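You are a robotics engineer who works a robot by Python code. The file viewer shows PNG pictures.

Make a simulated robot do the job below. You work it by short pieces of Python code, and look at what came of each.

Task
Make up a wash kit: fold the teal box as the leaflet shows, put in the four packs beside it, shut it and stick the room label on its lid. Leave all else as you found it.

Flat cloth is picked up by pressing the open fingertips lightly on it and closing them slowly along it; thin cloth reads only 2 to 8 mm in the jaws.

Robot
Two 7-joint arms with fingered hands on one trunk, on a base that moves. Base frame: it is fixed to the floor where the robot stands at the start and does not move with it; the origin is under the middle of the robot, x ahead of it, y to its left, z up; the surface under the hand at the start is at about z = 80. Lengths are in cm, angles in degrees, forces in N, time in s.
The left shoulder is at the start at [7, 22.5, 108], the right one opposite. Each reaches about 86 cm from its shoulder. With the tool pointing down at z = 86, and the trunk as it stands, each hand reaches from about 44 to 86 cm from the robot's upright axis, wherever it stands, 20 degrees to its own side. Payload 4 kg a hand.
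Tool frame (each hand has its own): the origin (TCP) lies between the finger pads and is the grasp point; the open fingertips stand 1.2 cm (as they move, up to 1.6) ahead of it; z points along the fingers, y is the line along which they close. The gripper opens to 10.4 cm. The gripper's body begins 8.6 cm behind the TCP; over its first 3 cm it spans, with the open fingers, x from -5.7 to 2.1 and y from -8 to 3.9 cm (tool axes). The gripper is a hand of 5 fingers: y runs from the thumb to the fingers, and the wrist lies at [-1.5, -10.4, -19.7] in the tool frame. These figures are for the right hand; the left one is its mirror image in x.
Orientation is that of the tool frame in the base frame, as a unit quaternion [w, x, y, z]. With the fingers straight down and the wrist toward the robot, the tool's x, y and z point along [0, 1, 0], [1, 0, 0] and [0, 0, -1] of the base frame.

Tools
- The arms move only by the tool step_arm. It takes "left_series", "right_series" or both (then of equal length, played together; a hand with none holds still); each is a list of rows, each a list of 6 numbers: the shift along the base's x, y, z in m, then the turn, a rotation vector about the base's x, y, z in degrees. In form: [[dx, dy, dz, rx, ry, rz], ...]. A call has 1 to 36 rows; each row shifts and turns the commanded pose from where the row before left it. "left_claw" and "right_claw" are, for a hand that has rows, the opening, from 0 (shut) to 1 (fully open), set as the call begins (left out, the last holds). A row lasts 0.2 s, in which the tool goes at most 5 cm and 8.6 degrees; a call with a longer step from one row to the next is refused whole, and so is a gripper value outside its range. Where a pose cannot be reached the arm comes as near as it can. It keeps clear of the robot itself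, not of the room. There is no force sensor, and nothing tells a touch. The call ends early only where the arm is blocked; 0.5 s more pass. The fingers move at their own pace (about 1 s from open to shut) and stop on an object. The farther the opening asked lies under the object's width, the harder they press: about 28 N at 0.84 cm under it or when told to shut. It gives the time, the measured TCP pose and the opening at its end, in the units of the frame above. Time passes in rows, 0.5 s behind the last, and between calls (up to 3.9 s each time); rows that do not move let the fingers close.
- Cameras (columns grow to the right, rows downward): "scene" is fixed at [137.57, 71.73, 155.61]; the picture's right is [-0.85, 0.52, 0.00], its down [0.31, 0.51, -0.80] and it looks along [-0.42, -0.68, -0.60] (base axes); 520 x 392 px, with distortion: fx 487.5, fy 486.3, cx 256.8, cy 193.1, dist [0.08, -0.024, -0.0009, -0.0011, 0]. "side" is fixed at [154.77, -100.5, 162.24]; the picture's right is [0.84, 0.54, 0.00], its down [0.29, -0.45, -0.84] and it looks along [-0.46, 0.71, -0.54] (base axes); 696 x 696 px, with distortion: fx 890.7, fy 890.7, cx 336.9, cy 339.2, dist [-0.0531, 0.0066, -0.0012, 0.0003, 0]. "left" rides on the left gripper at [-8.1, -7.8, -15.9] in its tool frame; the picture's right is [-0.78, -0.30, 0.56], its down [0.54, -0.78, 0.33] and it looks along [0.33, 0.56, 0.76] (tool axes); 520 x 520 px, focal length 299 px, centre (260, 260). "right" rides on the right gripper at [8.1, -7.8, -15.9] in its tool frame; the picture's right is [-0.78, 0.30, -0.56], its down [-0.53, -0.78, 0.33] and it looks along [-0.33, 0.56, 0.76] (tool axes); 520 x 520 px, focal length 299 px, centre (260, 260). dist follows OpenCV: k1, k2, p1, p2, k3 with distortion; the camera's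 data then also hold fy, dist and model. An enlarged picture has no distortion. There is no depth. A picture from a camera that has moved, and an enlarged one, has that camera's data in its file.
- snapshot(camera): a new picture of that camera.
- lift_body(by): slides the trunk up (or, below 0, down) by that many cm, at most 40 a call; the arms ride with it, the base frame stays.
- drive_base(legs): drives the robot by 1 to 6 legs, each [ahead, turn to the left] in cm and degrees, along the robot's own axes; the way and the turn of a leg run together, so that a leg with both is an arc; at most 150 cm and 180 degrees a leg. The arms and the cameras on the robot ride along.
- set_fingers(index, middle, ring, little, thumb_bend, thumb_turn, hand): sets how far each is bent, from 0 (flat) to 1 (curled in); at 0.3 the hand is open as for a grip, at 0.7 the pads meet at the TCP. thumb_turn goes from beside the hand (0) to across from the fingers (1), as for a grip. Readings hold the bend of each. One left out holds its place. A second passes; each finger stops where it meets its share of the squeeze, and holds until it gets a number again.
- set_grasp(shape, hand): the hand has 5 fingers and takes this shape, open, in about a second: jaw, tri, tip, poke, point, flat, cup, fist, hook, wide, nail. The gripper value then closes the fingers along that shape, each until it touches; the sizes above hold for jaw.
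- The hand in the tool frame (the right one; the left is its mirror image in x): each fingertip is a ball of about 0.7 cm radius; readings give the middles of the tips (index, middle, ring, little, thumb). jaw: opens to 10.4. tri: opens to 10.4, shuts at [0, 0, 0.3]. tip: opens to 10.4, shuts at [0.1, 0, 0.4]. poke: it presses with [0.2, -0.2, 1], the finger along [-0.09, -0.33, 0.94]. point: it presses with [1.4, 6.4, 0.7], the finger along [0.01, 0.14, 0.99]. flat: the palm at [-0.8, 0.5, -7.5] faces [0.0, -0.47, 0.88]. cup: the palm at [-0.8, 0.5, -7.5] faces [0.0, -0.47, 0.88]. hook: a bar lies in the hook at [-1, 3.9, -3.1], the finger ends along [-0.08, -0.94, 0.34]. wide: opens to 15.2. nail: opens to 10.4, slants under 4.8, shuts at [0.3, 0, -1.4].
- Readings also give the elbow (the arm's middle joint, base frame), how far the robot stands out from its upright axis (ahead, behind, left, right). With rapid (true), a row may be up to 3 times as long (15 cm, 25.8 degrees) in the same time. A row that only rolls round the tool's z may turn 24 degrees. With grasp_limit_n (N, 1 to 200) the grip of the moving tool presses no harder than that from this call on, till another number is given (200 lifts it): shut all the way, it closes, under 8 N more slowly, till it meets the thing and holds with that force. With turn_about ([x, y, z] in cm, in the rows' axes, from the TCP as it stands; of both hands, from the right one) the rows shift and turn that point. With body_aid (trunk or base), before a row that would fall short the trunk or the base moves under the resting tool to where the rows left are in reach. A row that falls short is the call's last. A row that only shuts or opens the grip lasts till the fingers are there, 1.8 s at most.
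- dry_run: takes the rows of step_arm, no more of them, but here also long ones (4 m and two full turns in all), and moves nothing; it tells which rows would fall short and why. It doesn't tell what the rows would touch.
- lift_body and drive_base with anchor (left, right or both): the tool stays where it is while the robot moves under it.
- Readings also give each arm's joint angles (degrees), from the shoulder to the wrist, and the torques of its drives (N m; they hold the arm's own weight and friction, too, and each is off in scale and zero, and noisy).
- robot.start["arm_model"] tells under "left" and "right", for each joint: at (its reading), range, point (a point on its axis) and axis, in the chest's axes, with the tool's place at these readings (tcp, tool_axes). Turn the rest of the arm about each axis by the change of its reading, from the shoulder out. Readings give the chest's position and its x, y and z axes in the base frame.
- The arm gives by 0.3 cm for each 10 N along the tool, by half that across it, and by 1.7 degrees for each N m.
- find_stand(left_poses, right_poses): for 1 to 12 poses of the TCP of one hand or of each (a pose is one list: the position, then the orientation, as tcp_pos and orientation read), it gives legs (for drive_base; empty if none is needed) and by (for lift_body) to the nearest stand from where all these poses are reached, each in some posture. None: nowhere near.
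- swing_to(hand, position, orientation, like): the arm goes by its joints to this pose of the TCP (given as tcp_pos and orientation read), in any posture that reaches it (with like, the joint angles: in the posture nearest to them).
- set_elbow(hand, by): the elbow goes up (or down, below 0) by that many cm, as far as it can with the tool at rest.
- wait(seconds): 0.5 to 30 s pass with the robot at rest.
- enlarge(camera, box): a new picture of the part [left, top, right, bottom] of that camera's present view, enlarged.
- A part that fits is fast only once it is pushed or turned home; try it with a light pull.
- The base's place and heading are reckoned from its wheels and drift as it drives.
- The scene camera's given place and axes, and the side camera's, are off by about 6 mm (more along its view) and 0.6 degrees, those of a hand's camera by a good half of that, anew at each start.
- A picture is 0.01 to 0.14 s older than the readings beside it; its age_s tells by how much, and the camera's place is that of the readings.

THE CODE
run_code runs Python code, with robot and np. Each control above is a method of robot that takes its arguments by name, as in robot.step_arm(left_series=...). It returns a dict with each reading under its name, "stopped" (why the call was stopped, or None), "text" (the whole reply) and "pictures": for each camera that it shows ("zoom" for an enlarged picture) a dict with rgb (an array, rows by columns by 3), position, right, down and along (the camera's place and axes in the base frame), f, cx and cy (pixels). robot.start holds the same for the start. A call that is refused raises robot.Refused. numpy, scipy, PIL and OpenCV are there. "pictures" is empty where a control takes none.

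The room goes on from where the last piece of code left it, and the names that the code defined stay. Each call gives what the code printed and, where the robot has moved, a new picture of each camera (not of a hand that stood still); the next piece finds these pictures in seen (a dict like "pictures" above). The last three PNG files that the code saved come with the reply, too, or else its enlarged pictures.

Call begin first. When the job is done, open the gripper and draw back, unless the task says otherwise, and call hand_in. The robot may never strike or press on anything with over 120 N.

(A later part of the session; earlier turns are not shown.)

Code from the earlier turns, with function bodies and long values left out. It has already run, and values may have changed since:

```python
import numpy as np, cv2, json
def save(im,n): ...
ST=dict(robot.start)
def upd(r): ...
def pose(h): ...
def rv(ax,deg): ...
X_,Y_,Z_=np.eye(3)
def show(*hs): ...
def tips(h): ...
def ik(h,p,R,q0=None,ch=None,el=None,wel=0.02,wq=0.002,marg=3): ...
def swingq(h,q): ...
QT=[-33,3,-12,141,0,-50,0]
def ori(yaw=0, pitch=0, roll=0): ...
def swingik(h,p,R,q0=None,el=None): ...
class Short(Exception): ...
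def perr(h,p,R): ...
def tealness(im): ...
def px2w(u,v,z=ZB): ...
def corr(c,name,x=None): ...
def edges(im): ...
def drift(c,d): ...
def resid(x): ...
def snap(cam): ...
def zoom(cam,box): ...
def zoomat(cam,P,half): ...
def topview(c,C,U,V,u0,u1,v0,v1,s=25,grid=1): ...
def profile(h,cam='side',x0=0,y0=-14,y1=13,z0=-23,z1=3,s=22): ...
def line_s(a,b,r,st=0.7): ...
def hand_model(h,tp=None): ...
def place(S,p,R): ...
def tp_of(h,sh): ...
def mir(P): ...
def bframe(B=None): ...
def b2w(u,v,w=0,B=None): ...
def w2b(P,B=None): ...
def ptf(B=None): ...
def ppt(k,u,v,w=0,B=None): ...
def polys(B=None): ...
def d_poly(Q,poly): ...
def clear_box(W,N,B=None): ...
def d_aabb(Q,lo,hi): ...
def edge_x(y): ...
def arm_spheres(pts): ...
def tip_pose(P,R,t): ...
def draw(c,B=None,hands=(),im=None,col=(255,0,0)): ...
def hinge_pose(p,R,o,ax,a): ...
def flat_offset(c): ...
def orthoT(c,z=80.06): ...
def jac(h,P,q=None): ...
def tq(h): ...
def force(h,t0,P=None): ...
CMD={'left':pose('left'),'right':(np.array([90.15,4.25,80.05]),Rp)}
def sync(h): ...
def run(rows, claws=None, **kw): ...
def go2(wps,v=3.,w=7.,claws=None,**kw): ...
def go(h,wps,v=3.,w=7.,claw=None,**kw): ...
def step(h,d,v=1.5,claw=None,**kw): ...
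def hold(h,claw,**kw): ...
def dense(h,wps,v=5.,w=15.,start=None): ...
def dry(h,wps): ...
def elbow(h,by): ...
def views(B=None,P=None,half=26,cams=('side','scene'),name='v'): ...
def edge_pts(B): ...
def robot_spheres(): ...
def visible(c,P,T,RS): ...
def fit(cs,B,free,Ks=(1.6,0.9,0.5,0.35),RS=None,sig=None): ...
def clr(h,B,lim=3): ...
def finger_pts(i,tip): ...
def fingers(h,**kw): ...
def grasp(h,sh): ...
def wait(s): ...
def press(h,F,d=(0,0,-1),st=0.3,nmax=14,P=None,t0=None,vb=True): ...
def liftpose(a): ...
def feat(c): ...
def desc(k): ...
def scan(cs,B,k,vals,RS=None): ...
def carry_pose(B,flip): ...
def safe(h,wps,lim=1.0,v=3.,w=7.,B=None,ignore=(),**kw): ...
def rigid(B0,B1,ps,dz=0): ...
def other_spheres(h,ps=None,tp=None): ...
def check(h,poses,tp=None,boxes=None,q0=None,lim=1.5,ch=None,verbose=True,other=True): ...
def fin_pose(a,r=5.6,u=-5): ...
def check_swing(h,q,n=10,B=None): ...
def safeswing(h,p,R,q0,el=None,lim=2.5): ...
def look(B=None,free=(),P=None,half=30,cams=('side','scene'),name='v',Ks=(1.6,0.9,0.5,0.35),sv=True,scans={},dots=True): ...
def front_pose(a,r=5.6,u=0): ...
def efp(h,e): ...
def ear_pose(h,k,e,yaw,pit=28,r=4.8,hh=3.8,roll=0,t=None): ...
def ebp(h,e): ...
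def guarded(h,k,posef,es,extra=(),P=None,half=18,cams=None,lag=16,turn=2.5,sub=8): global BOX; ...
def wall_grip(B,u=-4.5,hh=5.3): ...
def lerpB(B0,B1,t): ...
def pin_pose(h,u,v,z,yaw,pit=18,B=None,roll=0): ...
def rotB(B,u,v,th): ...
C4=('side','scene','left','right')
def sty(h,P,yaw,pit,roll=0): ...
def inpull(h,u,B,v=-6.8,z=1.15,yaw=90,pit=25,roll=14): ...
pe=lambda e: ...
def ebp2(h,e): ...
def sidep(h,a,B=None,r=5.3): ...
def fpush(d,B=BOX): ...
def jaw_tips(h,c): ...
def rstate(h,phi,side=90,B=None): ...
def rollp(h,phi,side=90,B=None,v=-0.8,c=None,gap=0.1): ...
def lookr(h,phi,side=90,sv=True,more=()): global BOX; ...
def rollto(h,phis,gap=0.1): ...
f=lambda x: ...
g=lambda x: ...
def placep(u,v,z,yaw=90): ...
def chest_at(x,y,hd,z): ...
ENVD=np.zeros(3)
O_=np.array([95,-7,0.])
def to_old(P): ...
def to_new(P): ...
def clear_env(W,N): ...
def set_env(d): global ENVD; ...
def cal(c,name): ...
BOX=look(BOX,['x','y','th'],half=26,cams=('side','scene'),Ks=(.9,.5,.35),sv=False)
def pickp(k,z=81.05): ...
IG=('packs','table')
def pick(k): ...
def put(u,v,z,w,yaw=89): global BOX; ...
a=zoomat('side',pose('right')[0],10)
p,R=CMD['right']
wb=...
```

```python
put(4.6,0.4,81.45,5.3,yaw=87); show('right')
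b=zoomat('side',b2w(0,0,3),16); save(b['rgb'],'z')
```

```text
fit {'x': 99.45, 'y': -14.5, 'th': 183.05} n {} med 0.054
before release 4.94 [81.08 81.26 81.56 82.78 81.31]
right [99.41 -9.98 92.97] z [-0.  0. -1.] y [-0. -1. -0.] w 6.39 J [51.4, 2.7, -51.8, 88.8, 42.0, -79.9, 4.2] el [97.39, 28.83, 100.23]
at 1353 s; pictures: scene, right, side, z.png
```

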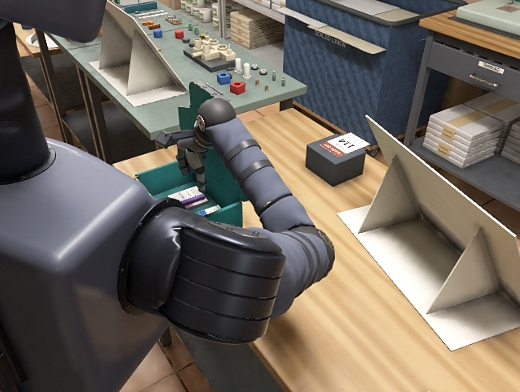

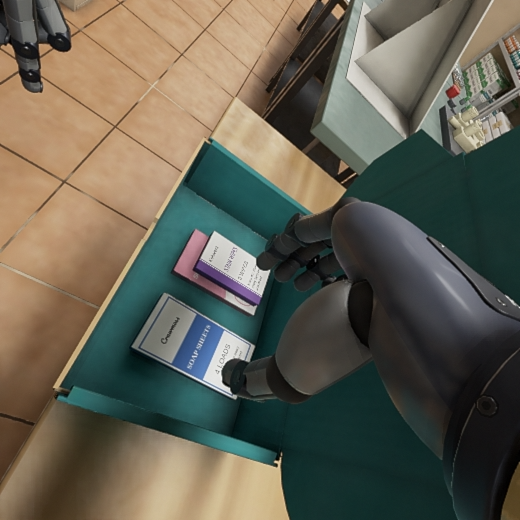

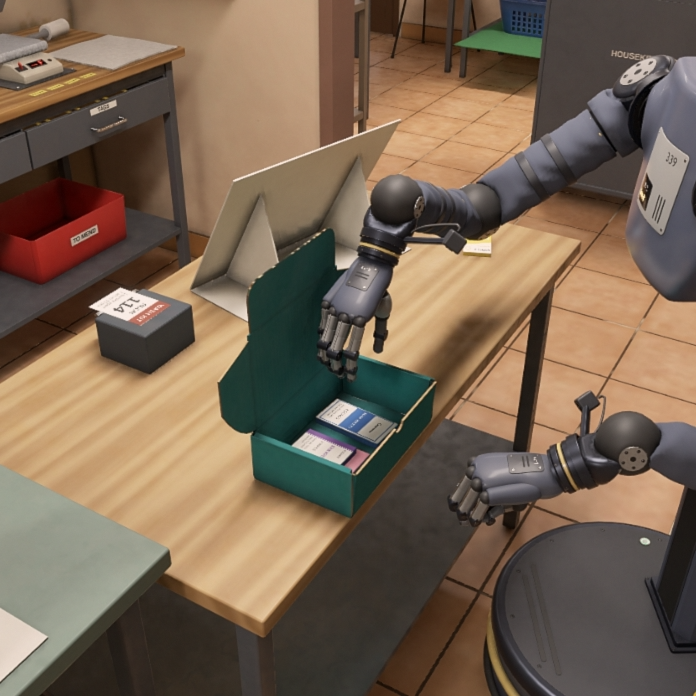

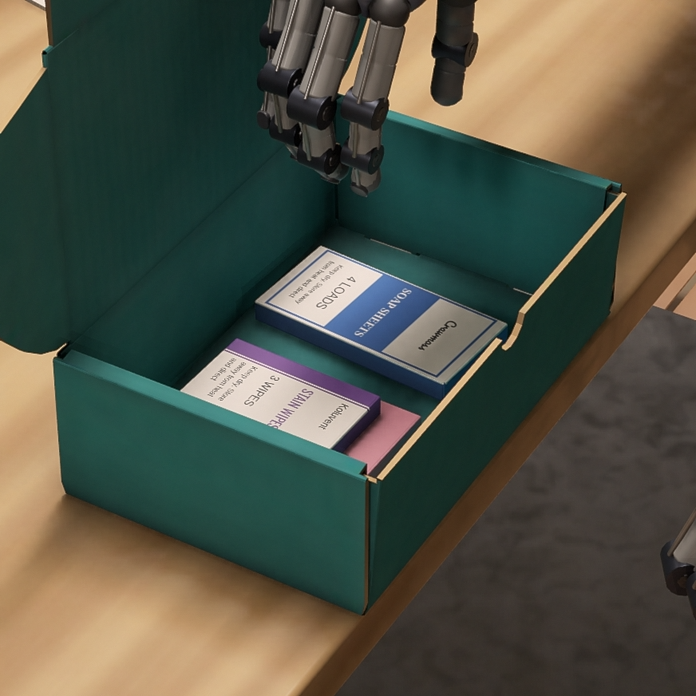

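```python
wy=[(np.array([100,12,93.]),ori(88,0)),(np.array([88,34,90.]),ori(65,0)),pickp('yellow',88)]
dry('right',wy+[pickp('yellow')])
safe('right',wy,ignore=IG); show('right')
pick('yellow'); show('right')
a=zoomat('side',pose('right')[0],10); save(a['rgb'],'z')
```

```text
['every row is in reach']
right [87.26 53.93 88.16] z [ 0.01  0.   -1.  ] y [-0.92 -0.4  -0.01] w 6.39 J [42.8, 120.0, -90.7, 129.9, 20.5, -16.8, 77.5] el [111.28, 73.79, 130.89]
tips z [80.85 80.9  81.22 82.61 80.95]
width 5.11 [[84.27 52.29 80.81]
 [83.56 53.89 80.85]
 [82.96 55.36 81.25]
 [81.31 56.35 82.51]
 [90.15 55.46 81.04]]
width 5.11
right [86.78 54.19 83.97] z [ 0.  0. -1.] y [-0.92 -0.4  -0.01] w 5.11 J [52.0, 114.2, -102.5, 125.5, 12.2, -18.5, 80.8] el [110.21, 74.32, 126.72]
at 1365 s; pictures: scene, right, side, z.png
```

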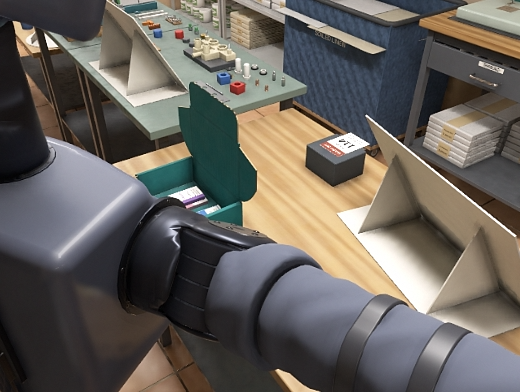

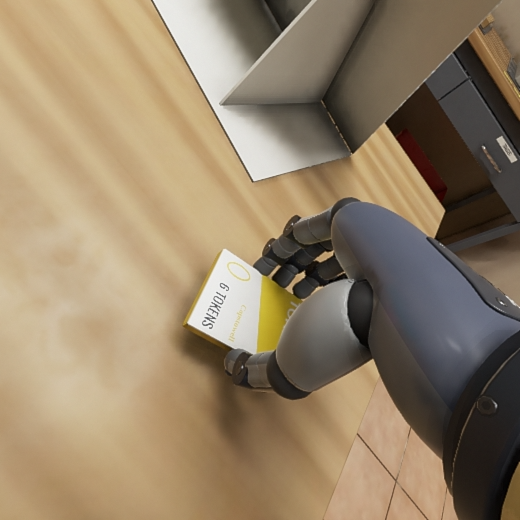

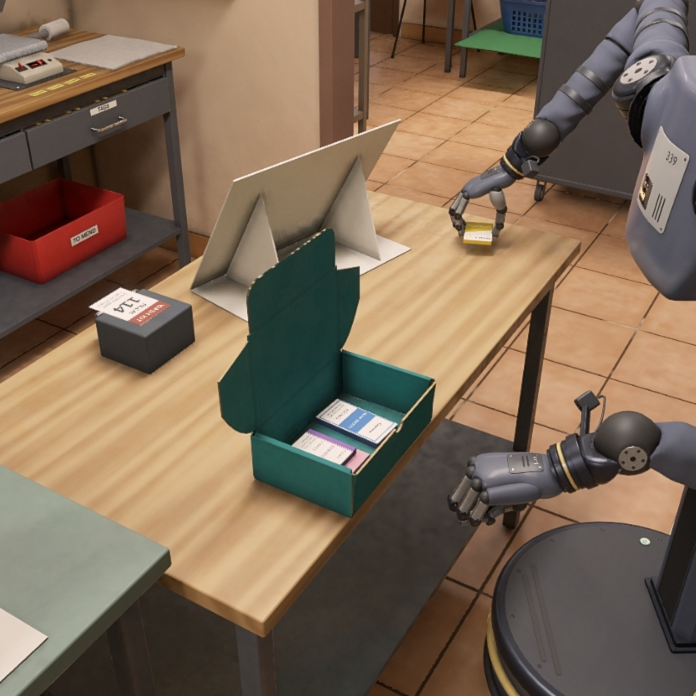

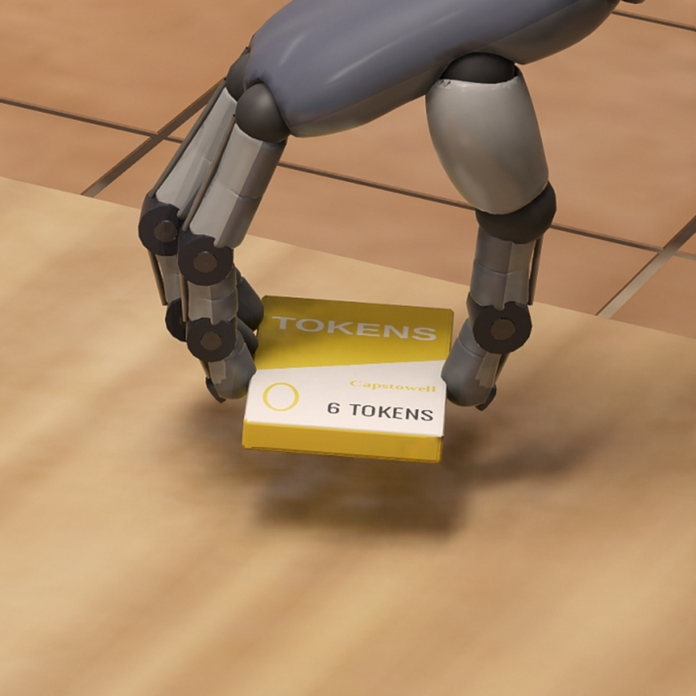

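```python
wb=[pickp('yellow',87),(np.array([88,34,90.]),ori(65,0)),(np.array([100,16,93.]),ori(88,0))]
dry('right',wb+[placep(4.6,0,92.5,87),placep(4.6,0.7,82.6,87)])
go('right',wb,v=2.2,w=5); show('right')
put(4.6,0.7,82.62,5.4,yaw=87); show('right')
b=zoomat('side',b2w(0,0,3),16); save(b['rgb'],'z')
```

```text
['every row is in reach']
right [99.96 15.9  93.23] z [-0.    0.01 -1.  ] y [-0.04 -1.   -0.01] w 5.06 J [30.1, 43.0, -38.0, 136.5, 54.6, -82.8, 10.7] el [95.77, 53.93, 99.07]
fit {'x': 99.48, 'y': -14.5, 'th': 183.08} n {} med 0.053
before release 5.11 [82.27 82.36 82.78 83.99 82.42]
right [99.07 -9.8  93.08] z [-0.  0. -1.] y [-0. -1. -0.] w 6.45 J [52.4, 3.7, -52.5, 88.7, 43.4, -79.3, 4.4] el [96.47, 28.84, 100.3]
at 1380 s; pictures: scene, right, side, z.png
```

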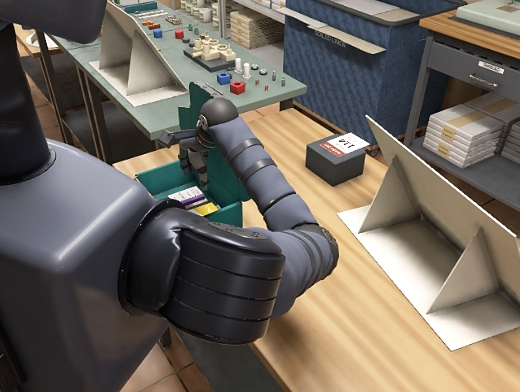

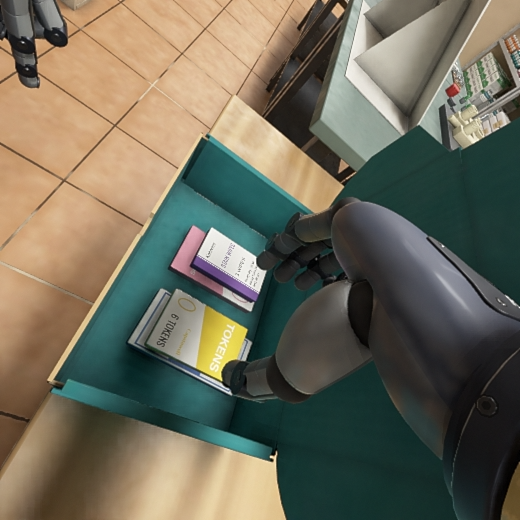

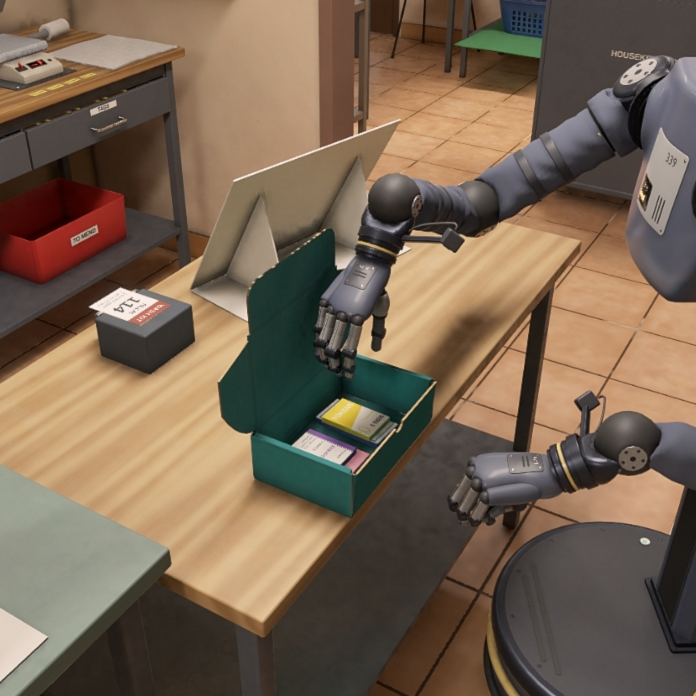

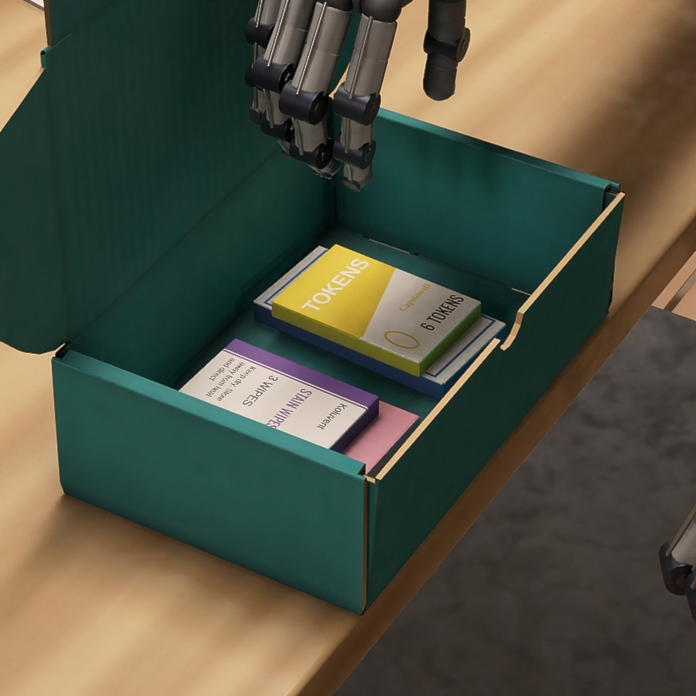

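```python
hold('right',0.5,grasp_limit_n=200)
safe('right',[(np.array([101,8,94.]),ori(85,5))],ignore=IG)
upd(robot.lift_body(by=min(23,ST['trunk travel left (down, up)'][1]-0.5))); sync('left'); sync('right')
print(check_swing('left',np.array(QT,float))); swingq('left',QT); sync('left'); show()
x,y,hd=ST['robot x, y, heading']; tx,ty=148,-14.3
d=np.degrees(np.arctan2(ty-y,tx-x)); L=np.hypot(tx-x,ty-y); w=lambda a:(a+180)%360-180
upd(robot.drive_base(legs=[[0,w(d-hd)]])); print(ST['stopped'],ST['robot x, y, heading'])
x,y,hd=ST['robot x, y, heading']; d=np.degrees(np.arctan2(ty-y,tx-x)); L=np.hypot(tx-x,ty-y)
upd(robot.drive_base(legs=[[L,2*w(d-hd)]])); print(ST['stopped'],ST['robot x, y, heading'])
x,y,hd=ST['robot x, y, heading']
upd(robot.drive_base(legs=[[0,w(183-hd)*0.98]])); print(ST['stopped'],ST['robot x, y, heading'])
sync('left');sync('right');show()
```

```text
{}
left [114.    -1.68 107.14] z [-0.36 -0.07 -0.93] y [-0.86 -0.36  0.36] w 0.0 J [-32.8, 3.8, -12.4, 140.7, -0.5, -49.8, 1.0] el [158.68, 13.31, 113.91]
right [100.93   8.   117.19] z [-0.02 -0.08 -1.  ] y [-0.09 -0.99  0.08] w 5.17 J [35.2, 29.4, -44.1, 130.0, 43.6, -84.2, 15.3] el [95.99, 46.4, 119.64]
None [137.51, 28.51, -76.4]
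None [148.58, -14.09, -76.6]
None [148.38, -14.39, -172.4]
left [113.93 -31.43 107.14] z [-0.35  0.09 -0.93] y [-0.93  0.04  0.36] w 0.0 J [-32.6, 3.9, -12.3, 140.8, -0.3, -50.0, 1.1] el [160.54, -37.18, 113.99]
right [106.32 -16.76 117.3 ] z [-0.05 -0.07 -1.  ] y [-0.51 -0.86  0.08] w 5.17 J [35.1, 29.5, -44.0, 130.1, 43.6, -84.2, 15.4] el [118.35, 19.41, 119.39]
at 1398 s; pictures: scene, right, left, side
```

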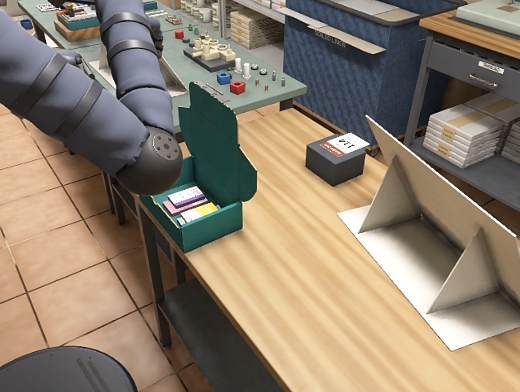

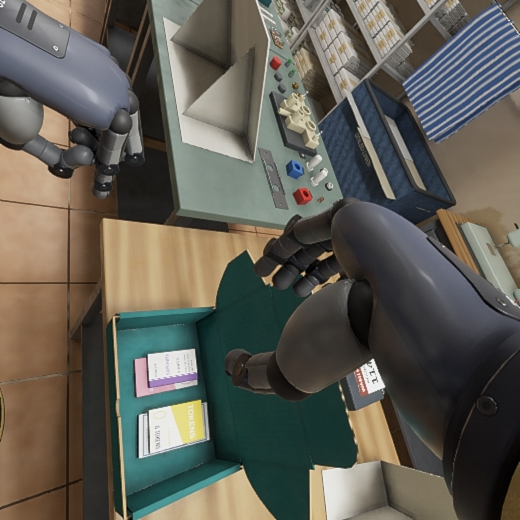

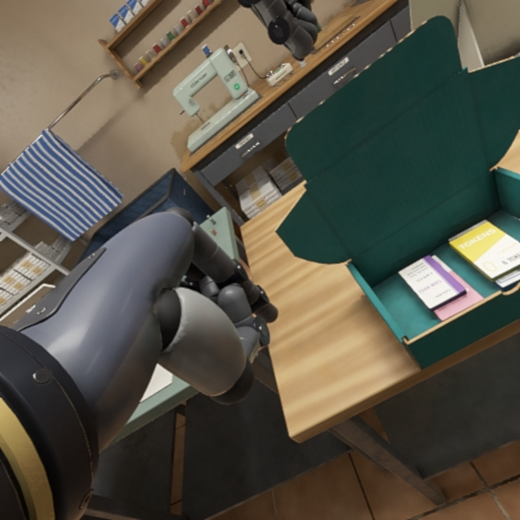

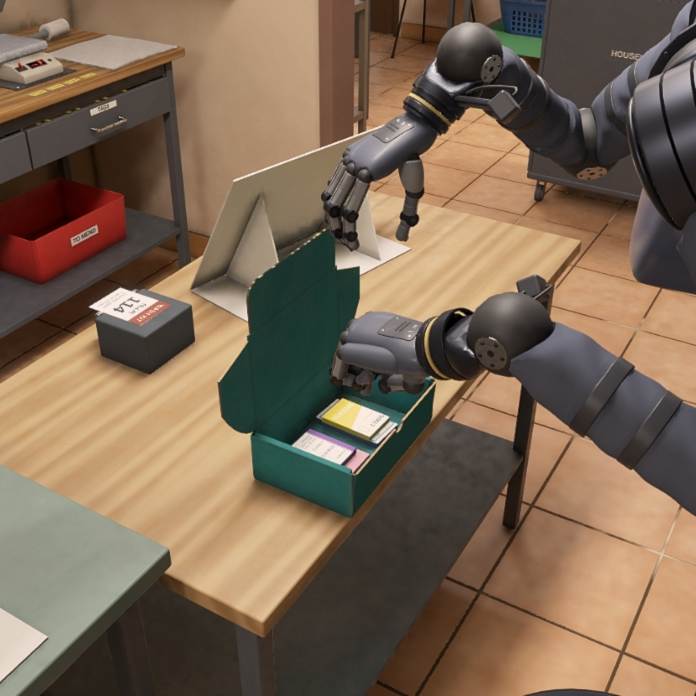

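```python
upd(robot.drive_base(legs=[[0,-5]])); print(ST['robot x, y, heading']); sync('left'); sync('right')
def reloc(cams=('left','right'),guess=(0,0,0),Ks=(2.5,1.6,.9,.5,.35),fc=('side','scene'),half=26):
    global BOX
    Bf=look(BOX,['x','y','th'],half=half,cams=fc,Ks=(.9,.5,.35),sv=False)
    Bg=dict(Bf,x=Bf['x']+guess[0],y=Bf['y']+guess[1],th=Bf['th']+guess[2])
    for c in cams: look(Bg,['x','y','th'],cams=(c,),Ks=Ks,sv=False)
    Bh=look(Bg,['x','y','th'],cams=cams,Ks=Ks)
    return Bf,Bh
def apply_reloc(Bf,Bh,dth=None):
    global BOX
    dth=Bh['th']-Bf['th'] if dth is None else dth
    Po=to_old([Bf['x'],Bf['y'],0]); th=ENVD[2]+dth; Rz=rv(Z_,th) if abs(th)>1e-9 else np.eye(3)
    d=np.array([Bh['x'],Bh['y'],0])-(Rz@(Po-O_)+O_); set_env([d[0],d[1],th]); BOX=dict(Bh,th=Bf['th']+dth); print('ENVD',ENVD)
Bf,Bh=reloc()
```

```text
[148.37, -14.5, -177.1]
fit {'x': 99.45, 'y': -14.48, 'th': 183.0} n {} med 0.045
fit {'x': 99.97, 'y': -13.03, 'th': 182.88} n {} med 0.075
fit {'x': 99.79, 'y': -12.97, 'th': 182.27} n {} med 0.074
fit {'x': 99.87, 'y': -12.97, 'th': 182.66} n {} med 0.087
at 1399 s; pictures: scene, right, left, side, v.png
```

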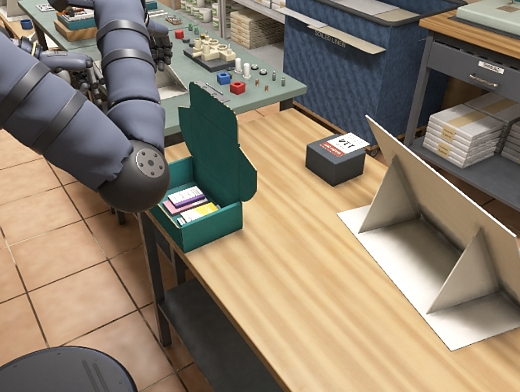

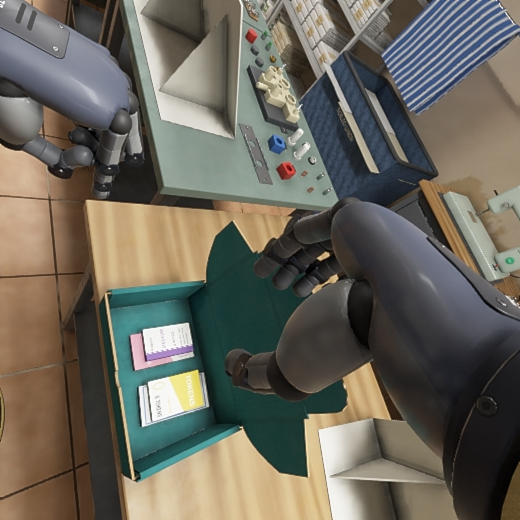

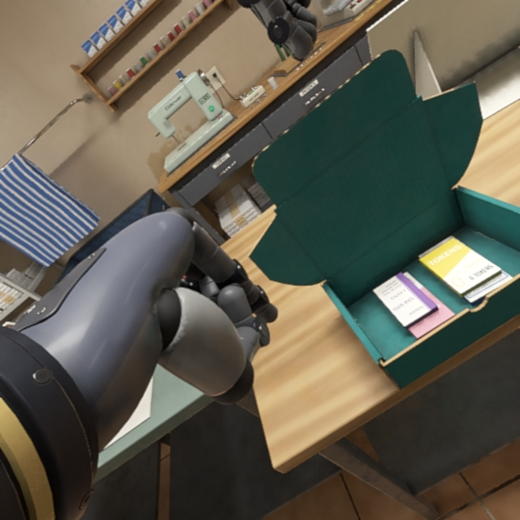

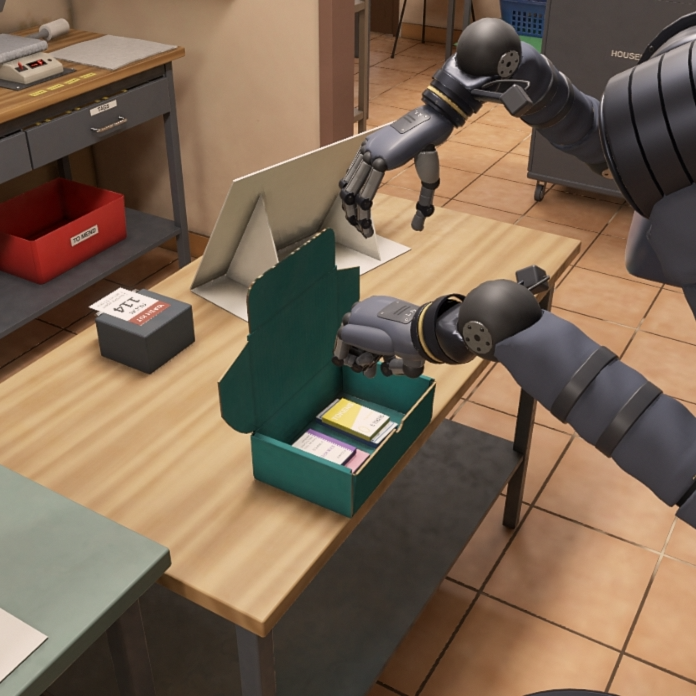

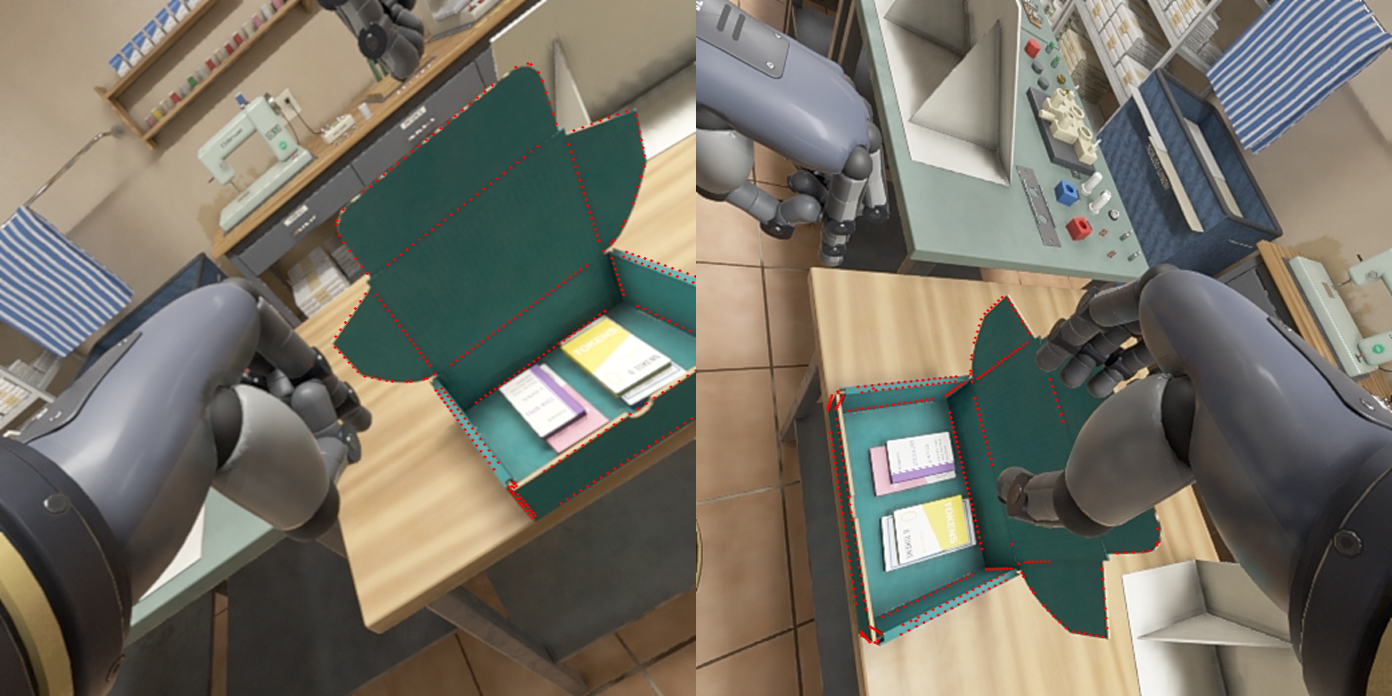

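```python
apply_reloc(Bf,Bh)
BOX=look(BOX,['x','y','th','back','lid','tuck','dustP','dustM','front'],half=28,cams=C4,Ks=(.9,.5,.35),sv=False)
p,R=CMD['left']; safe('left',[(np.array([106,-34,108.]),ori(-50,18))])
p,R=CMD['right']; safe('right',[(np.array([102,-4,124.]),ori(25,8))])
upd(robot.lift_body(by=-11)); sync('left'); sync('right'); show(); print(ST['chest position'])
def tuckp(t,B=None,u=4.5,s=4.9,pit=None,lid=None):
    B=dict(B or BOX,tuck=t); 
    if lid is not None: B['lid']=lid
    P=ppt('tuck',u,30.15+s,0,B); a=B['back']-90+B['lid']+t
    pit=np.interp(a,[0,45,110],[5,45,82]) if pit is None else pit
    R=ori(B['th']-180,pit); return (P-R[:,2]*0.35,R)
PINL=pin_pose('left',-3.3,0.3,83.07,-78,18)
r=check('left',[PINL],tp=tp_of('left','poke'),boxes=[dict(BOX,tuck=100,dustP=114)],lim=3,other=None)
S,N=hand_model('left',tp_of('left','poke')); OL=np.vstack([place(S,*PINL),arm_spheres(ik('left',*PINL,q0=r[0][0])[2])[0]])
ts=[0,20,40,60,80,100,110]
res=check('right',[tuckp(t) for t in ts],tp=jaw_tips('right',0.0),boxes=[dict(BOX,tuck=t) for t in ts],lim=2.5,other=OL)
```

```text
ENVD [1.59 0.25 0.16]
fit {'x': 99.87, 'y': -12.97, 'th': 182.69, 'back': 88.8, 'lid': 1.3, 'tuck': -2.2, 'dustP': -0.4, 'dustM': -1.2, 'front': 84.0} n {'back': 13, 'lid': 0, 'tuck': 97, 'dustP': 82, 'dustM': 92, 'front': 112} med 0.066
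left [105.98 -33.92  97.1 ] z [-0.2   0.24 -0.95] y [-0.61  0.73  0.31] w 0.0 J [-2.5, 48.2, -15.0, 121.3, 68.2, -47.3, -27.4] el [142.67, -61.18, 109.05]
right [102.28  -3.91 113.05] z [-0.12 -0.06 -0.99] y [-0.9  -0.42  0.14] w 5.17 J [37.1, 35.9, -31.0, 136.9, 38.9, -97.0, 35.1] el [121.73, 25.25, 111.44]
[148.35, -14.38, 131.93]
0 [ 99.6 -16.4  83.3] ik 0.0 [ 22  15 -35  76  74 -57 -69] el [129. -45. 103.] {'table': (2.5, 'index3'), 'base': (2.27, 'index3'), 'back': (2.46, 'little1'), 'lid': (1.79, 'palm'), 'ebM': (2.52, 'thumb0'), 'efM': (0.72, 'thumb0'), 'sideM': (0.98, 'thumb0'), 'topM': (0.33, 'thumb0'), 'inM': (0.33, 'thumb0')}
0 [ 91.9  -8.8 107.7] ik 0.0 [ 44  20 -44 111  16 -98  48] el [117.  16. 110.] {'tuck': (-0.08, 'index3')}
1 [ 93.7  -8.8 107.4] ik 0.0 [ 35  25 -51 123  -4 -88  55] el [121.  19. 108.] {'tuck': (-0.08, 'index3')}
2 [ 95.2  -8.7 106.5] ik 0.0 [ 26  30 -59 125 -31 -77  67] el [126.  22. 106.] {'tuck': (-0.08, 'index3')}
3 [ 96.4  -8.6 105.1] ik 0.0 [ 21  32 -65 121 -55 -71  81] el [128.  23. 105.] {'tuck': (-0.09, 'thumb3')}
4 [ 97.   -8.6 103.4] ik 0.0 [ 20  32 -71 113 -74 -71  96] el [129.  23. 105.] {'tuck': (-0.13, 'thumb3')}
5 [ 97.   -8.6 101.7] ik 0.0 [ 21  30 -75 100 -90 -77 110] el [129.  22. 105.] {'tuck': (-0.17, 'thumb3')}
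6 [ 96.8  -8.6 100.8] ik 0.0 [ 21  28 -77  93 -96 -80 116] el [128.  21. 104.] {'tuck': (-0.2, 'thumb3')}
at 1404 s; pictures: scene, right, left, side, 1405_zoom.png, 1406_zoom.png
```

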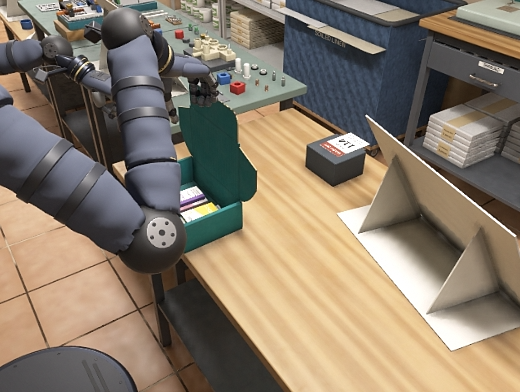

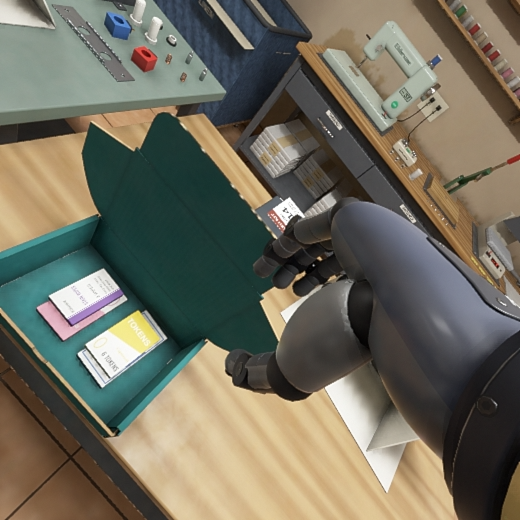

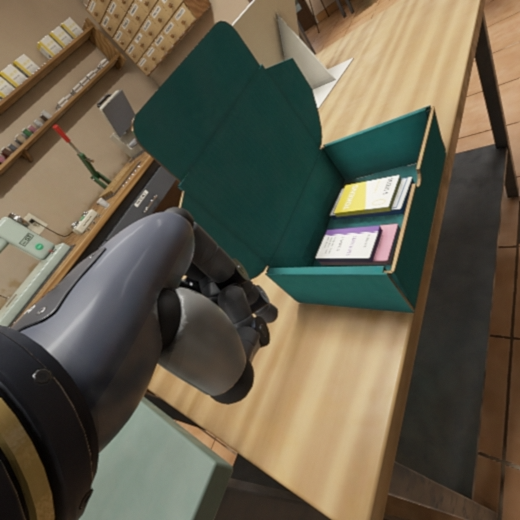

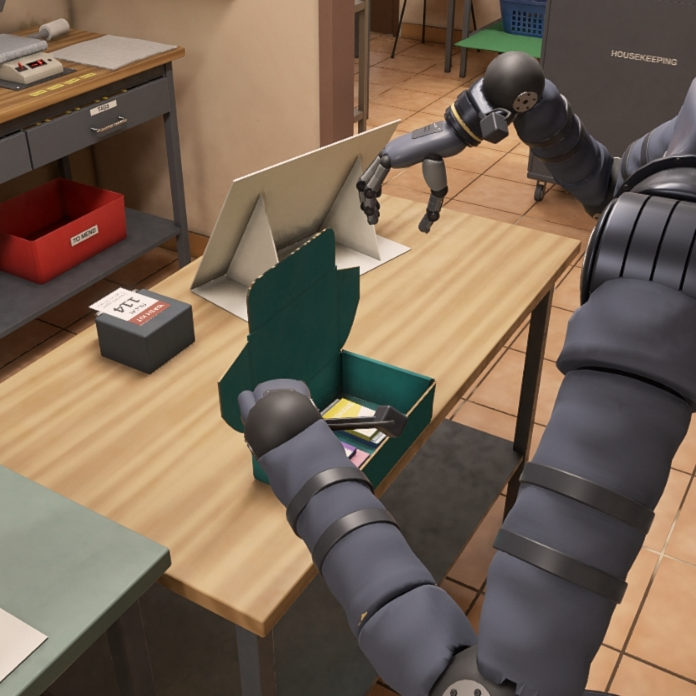

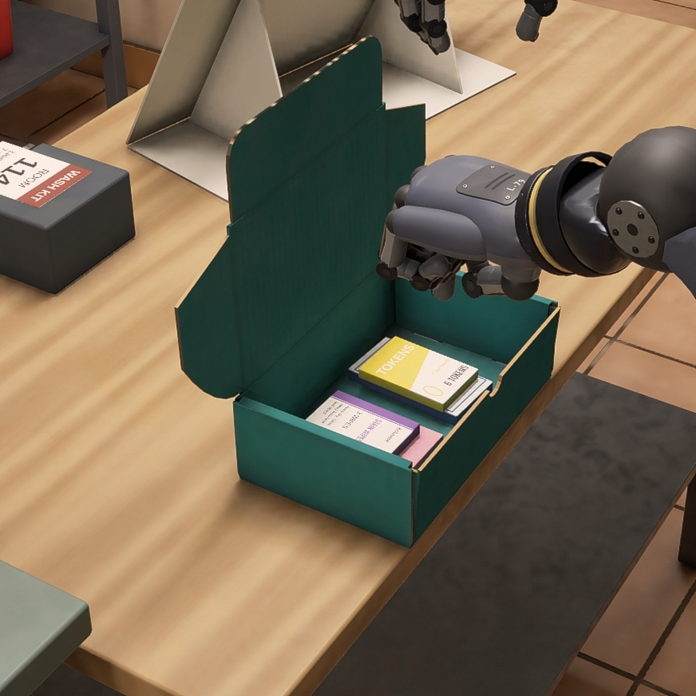

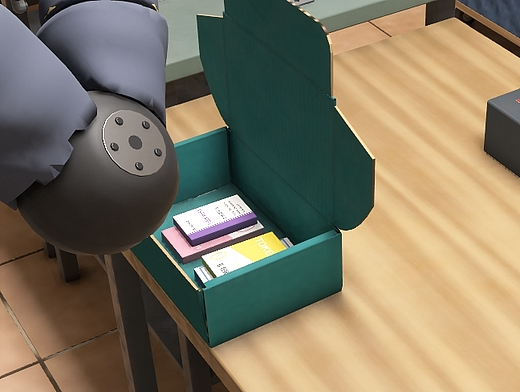

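```python
safe('left',[pin_pose('left',-2.3,0,95,-78,16),pin_pose('left',-2.3,0.3,84.3,-78,16)],lim=0.8)
go('left',[pin_pose('left',-2.3,0.3,83.55,-78,16)],v=1)
T0L=press('left',11); 
hold('right',0.4)
p,R=tuckp(BOX['tuck'])
safe('right',[(p+[0,0,5],R),(p,R)],lim=0.5,v=1.5)
hold('right',0.0,grasp_limit_n=20); hold('right',0.0); show('right')
BOX=look(BOX,['x','y','th','back','lid','tuck'],P=b2w(0,5,16),half=24,cams=C4,Ks=(.9,.5,.35))
```

```text
0 tip [ 99.78 -15.23  83.18] F [-0.1  0.1  2.2]
1 tip [ 99.69 -15.19  83.08] F [ 0.4 -1.   6.9]
2 tip [ 99.69 -15.12  83.03] F [ 0.9 -0.2 10.5]
3 tip [ 99.62 -15.13  83.07] F [ 1.9 -0.7 18. ]
right [ 91.75  -8.69 107.77] z [-0.09 -0.   -1.  ] y [-0.99 -0.05  0.09] w 0.01 J [44.8, 19.8, -44.4, 110.7, 16.1, -98.4, 47.8] el [116.47, 16.61, 110.42]
fit {'x': 100.21, 'y': -13.82, 'th': 182.86, 'back': 90.0, 'lid': 0.3, 'tuck': -2.4} n {'back': 13, 'lid': 0, 'tuck': 52} med 0.044
at 1418 s; pictures: scene, right, left, side, v.png
```

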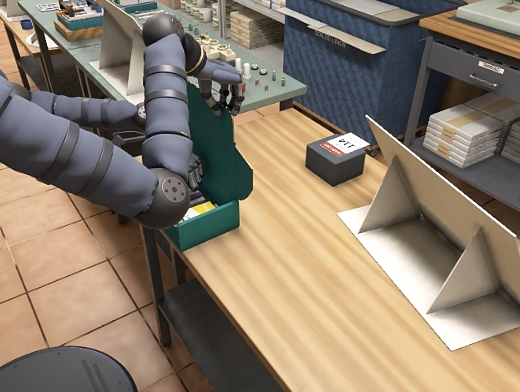

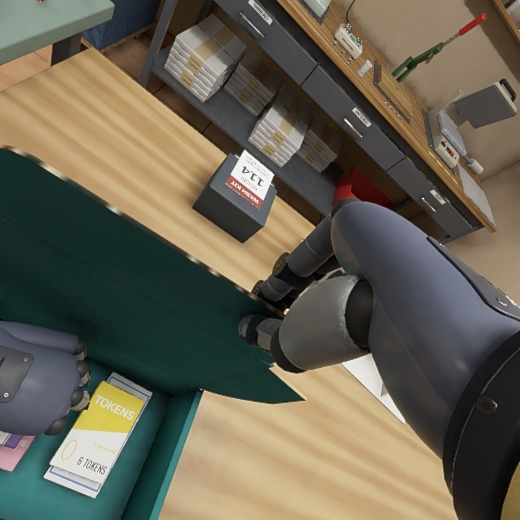

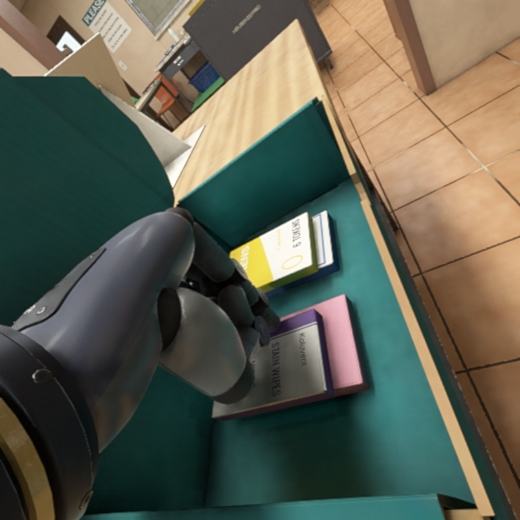

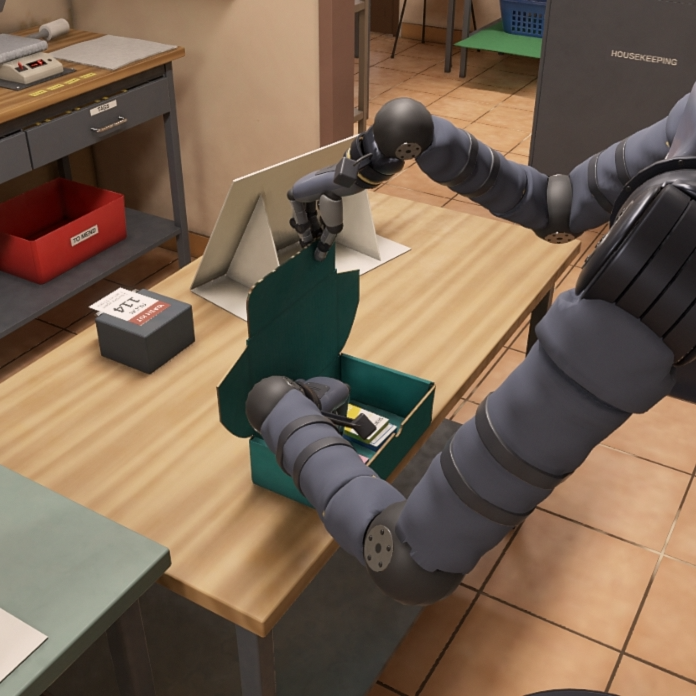

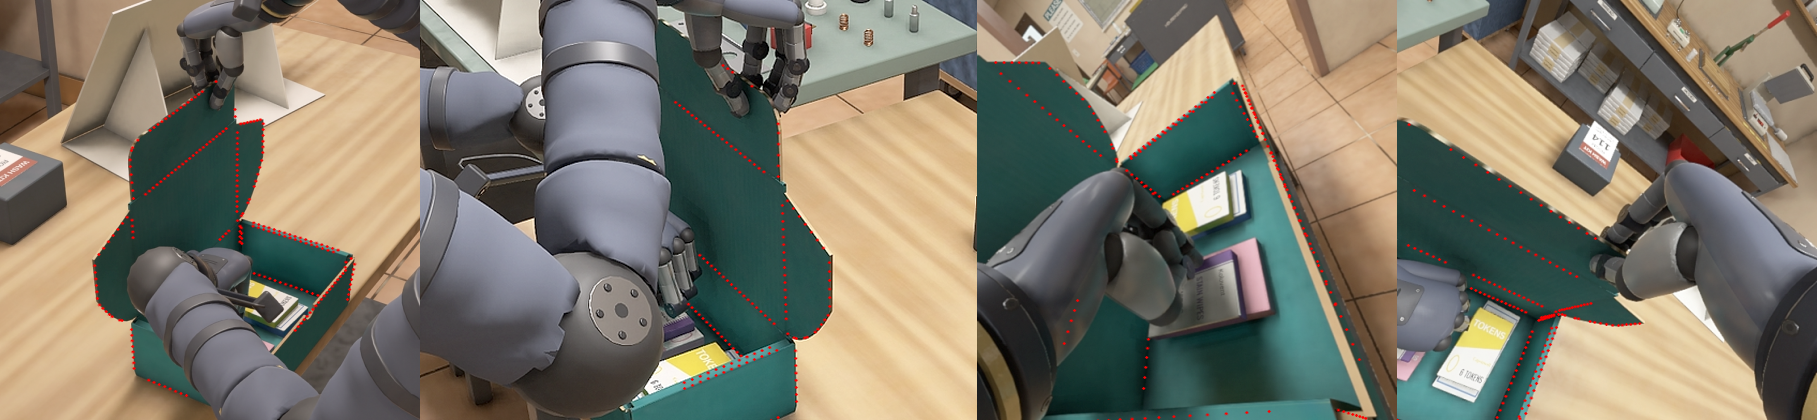

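```python
BT=dict(BOX,back=89.5,lid=0.5); ut=w2b(pose('right')[0])[0]; print(ut)
def tuck_to(ts,sv=True,lid=0.5):
    global BOX
    go('right',[tuckp(t,BT,u=ut,lid=lid) for t in ts],v=0.7,w=4)
    t=ts[-1]
    BOX=look(dict(BOX,tuck=t),['x','y','th','back','lid','tuck'],P=b2w(0,5,16),half=22,cams=C4,scans={'lid':(-14,16),'tuck':(t-30,t+20)},Ks=(1.2,.7,.35),sv=sv)
    print('  ',ST['right_grip_width'],ST['right_fingertips'][0],ST['right_fingertips'][4])
tuck_to([5,15,25],sv=False)
tuck_to([35,45])
```

```text
5.544332173976514
scan lid 5.0 14.0 next 4.4
scan tuck 7.0 15.1 next 5.1
fit {'x': 100.23, 'y': -13.81, 'th': 182.66, 'back': 89.9, 'lid': 4.9, 'tuck': 8.7} n {'back': 10, 'lid': 0, 'tuck': 55} med 0.053
   0.01 [0.45, 0.19, 0.37] [-0.01, -1.06, 0.38]
scan lid 3.0 10.5 next 4.0
scan tuck 33.0 13.3 next 4.4
fit {'x': 100.19, 'y': -13.8, 'th': 182.68, 'back': 90.3, 'lid': 4.2, 'tuck': 28.9} n {'back': 9, 'lid': 0, 'tuck': 48} med 0.057
   0.01 [0.58, 0.21, 0.44] [-0.01, -0.96, 0.18]
at 1422 s; pictures: scene, right, side, v.png
```

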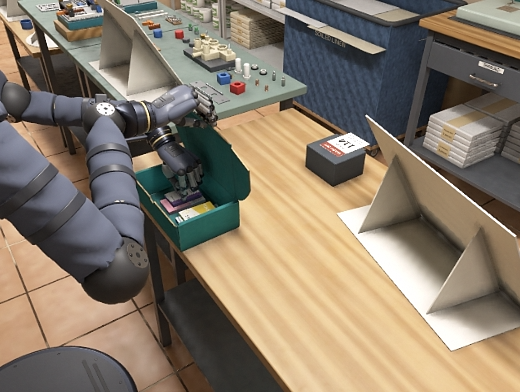

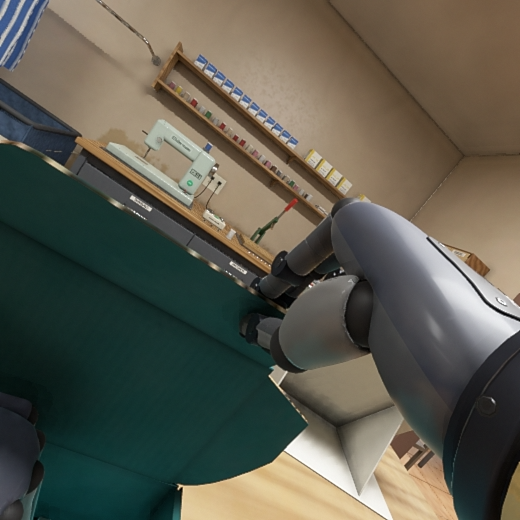

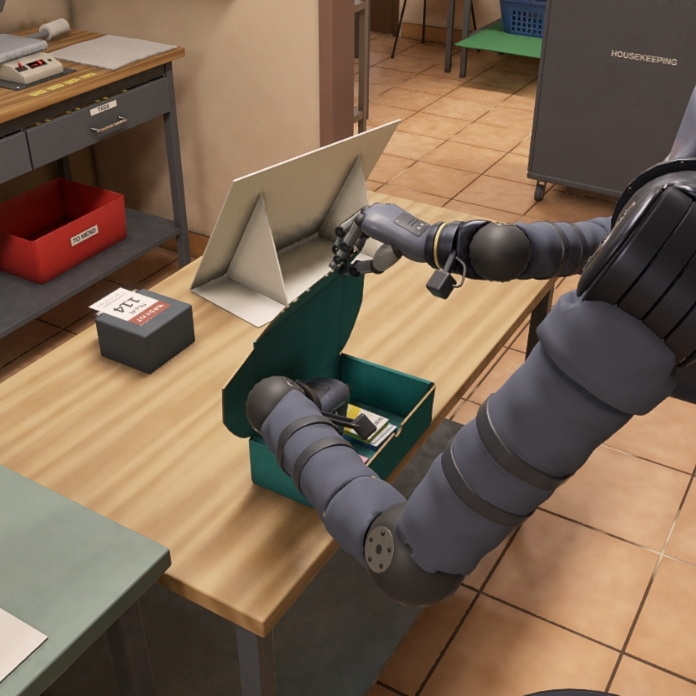

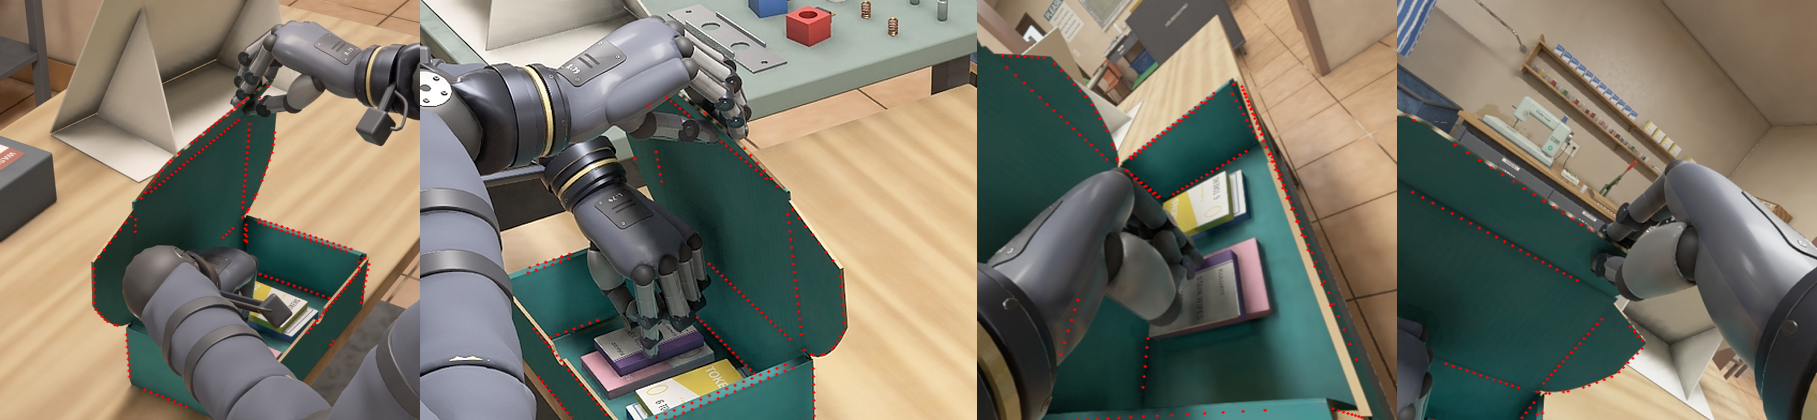

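```python
tuck_to([55,65],sv=False)
tuck_to([75,85],sv=False)
tuck_to([95])
```

```text
scan lid 0.0 14.9 next 6.4
scan tuck 61.0 14.4 next 9.7
fit {'x': 100.17, 'y': -13.78, 'th': 182.49, 'back': 90.7, 'lid': -0.2, 'tuck': 60.1} n {'back': 5, 'lid': 53, 'tuck': 53} med 0.072
   0.01 [0.37, 0.23, 0.39] [-0.01, -0.96, 0.18]
scan lid -1.0 16.1 next 4.7
scan tuck 83.0 15.6 next 5.0
fit {'x': 100.17, 'y': -13.8, 'th': 182.6, 'back': 90.9, 'lid': -1.8, 'tuck': 83.1} n {'back': 5, 'lid': 68, 'tuck': 60} med 0.067
   0.01 [0.37, 0.23, 0.39] [0.0, -1.03, 0.28]
scan lid -1.0 16.5 next 5.3
scan tuck 91.0 15.7 next 5.6
fit {'x': 100.17, 'y': -13.77, 'th': 182.7, 'back': 91.4, 'lid': -1.8, 'tuck': 91.3} n {'back': 4, 'lid': 69, 'tuck': 61} med 0.071
   0.01 [0.37, 0.23, 0.39] [0.14, -0.99, 0.3]
at 1426 s; pictures: scene, right, side, v.png
```

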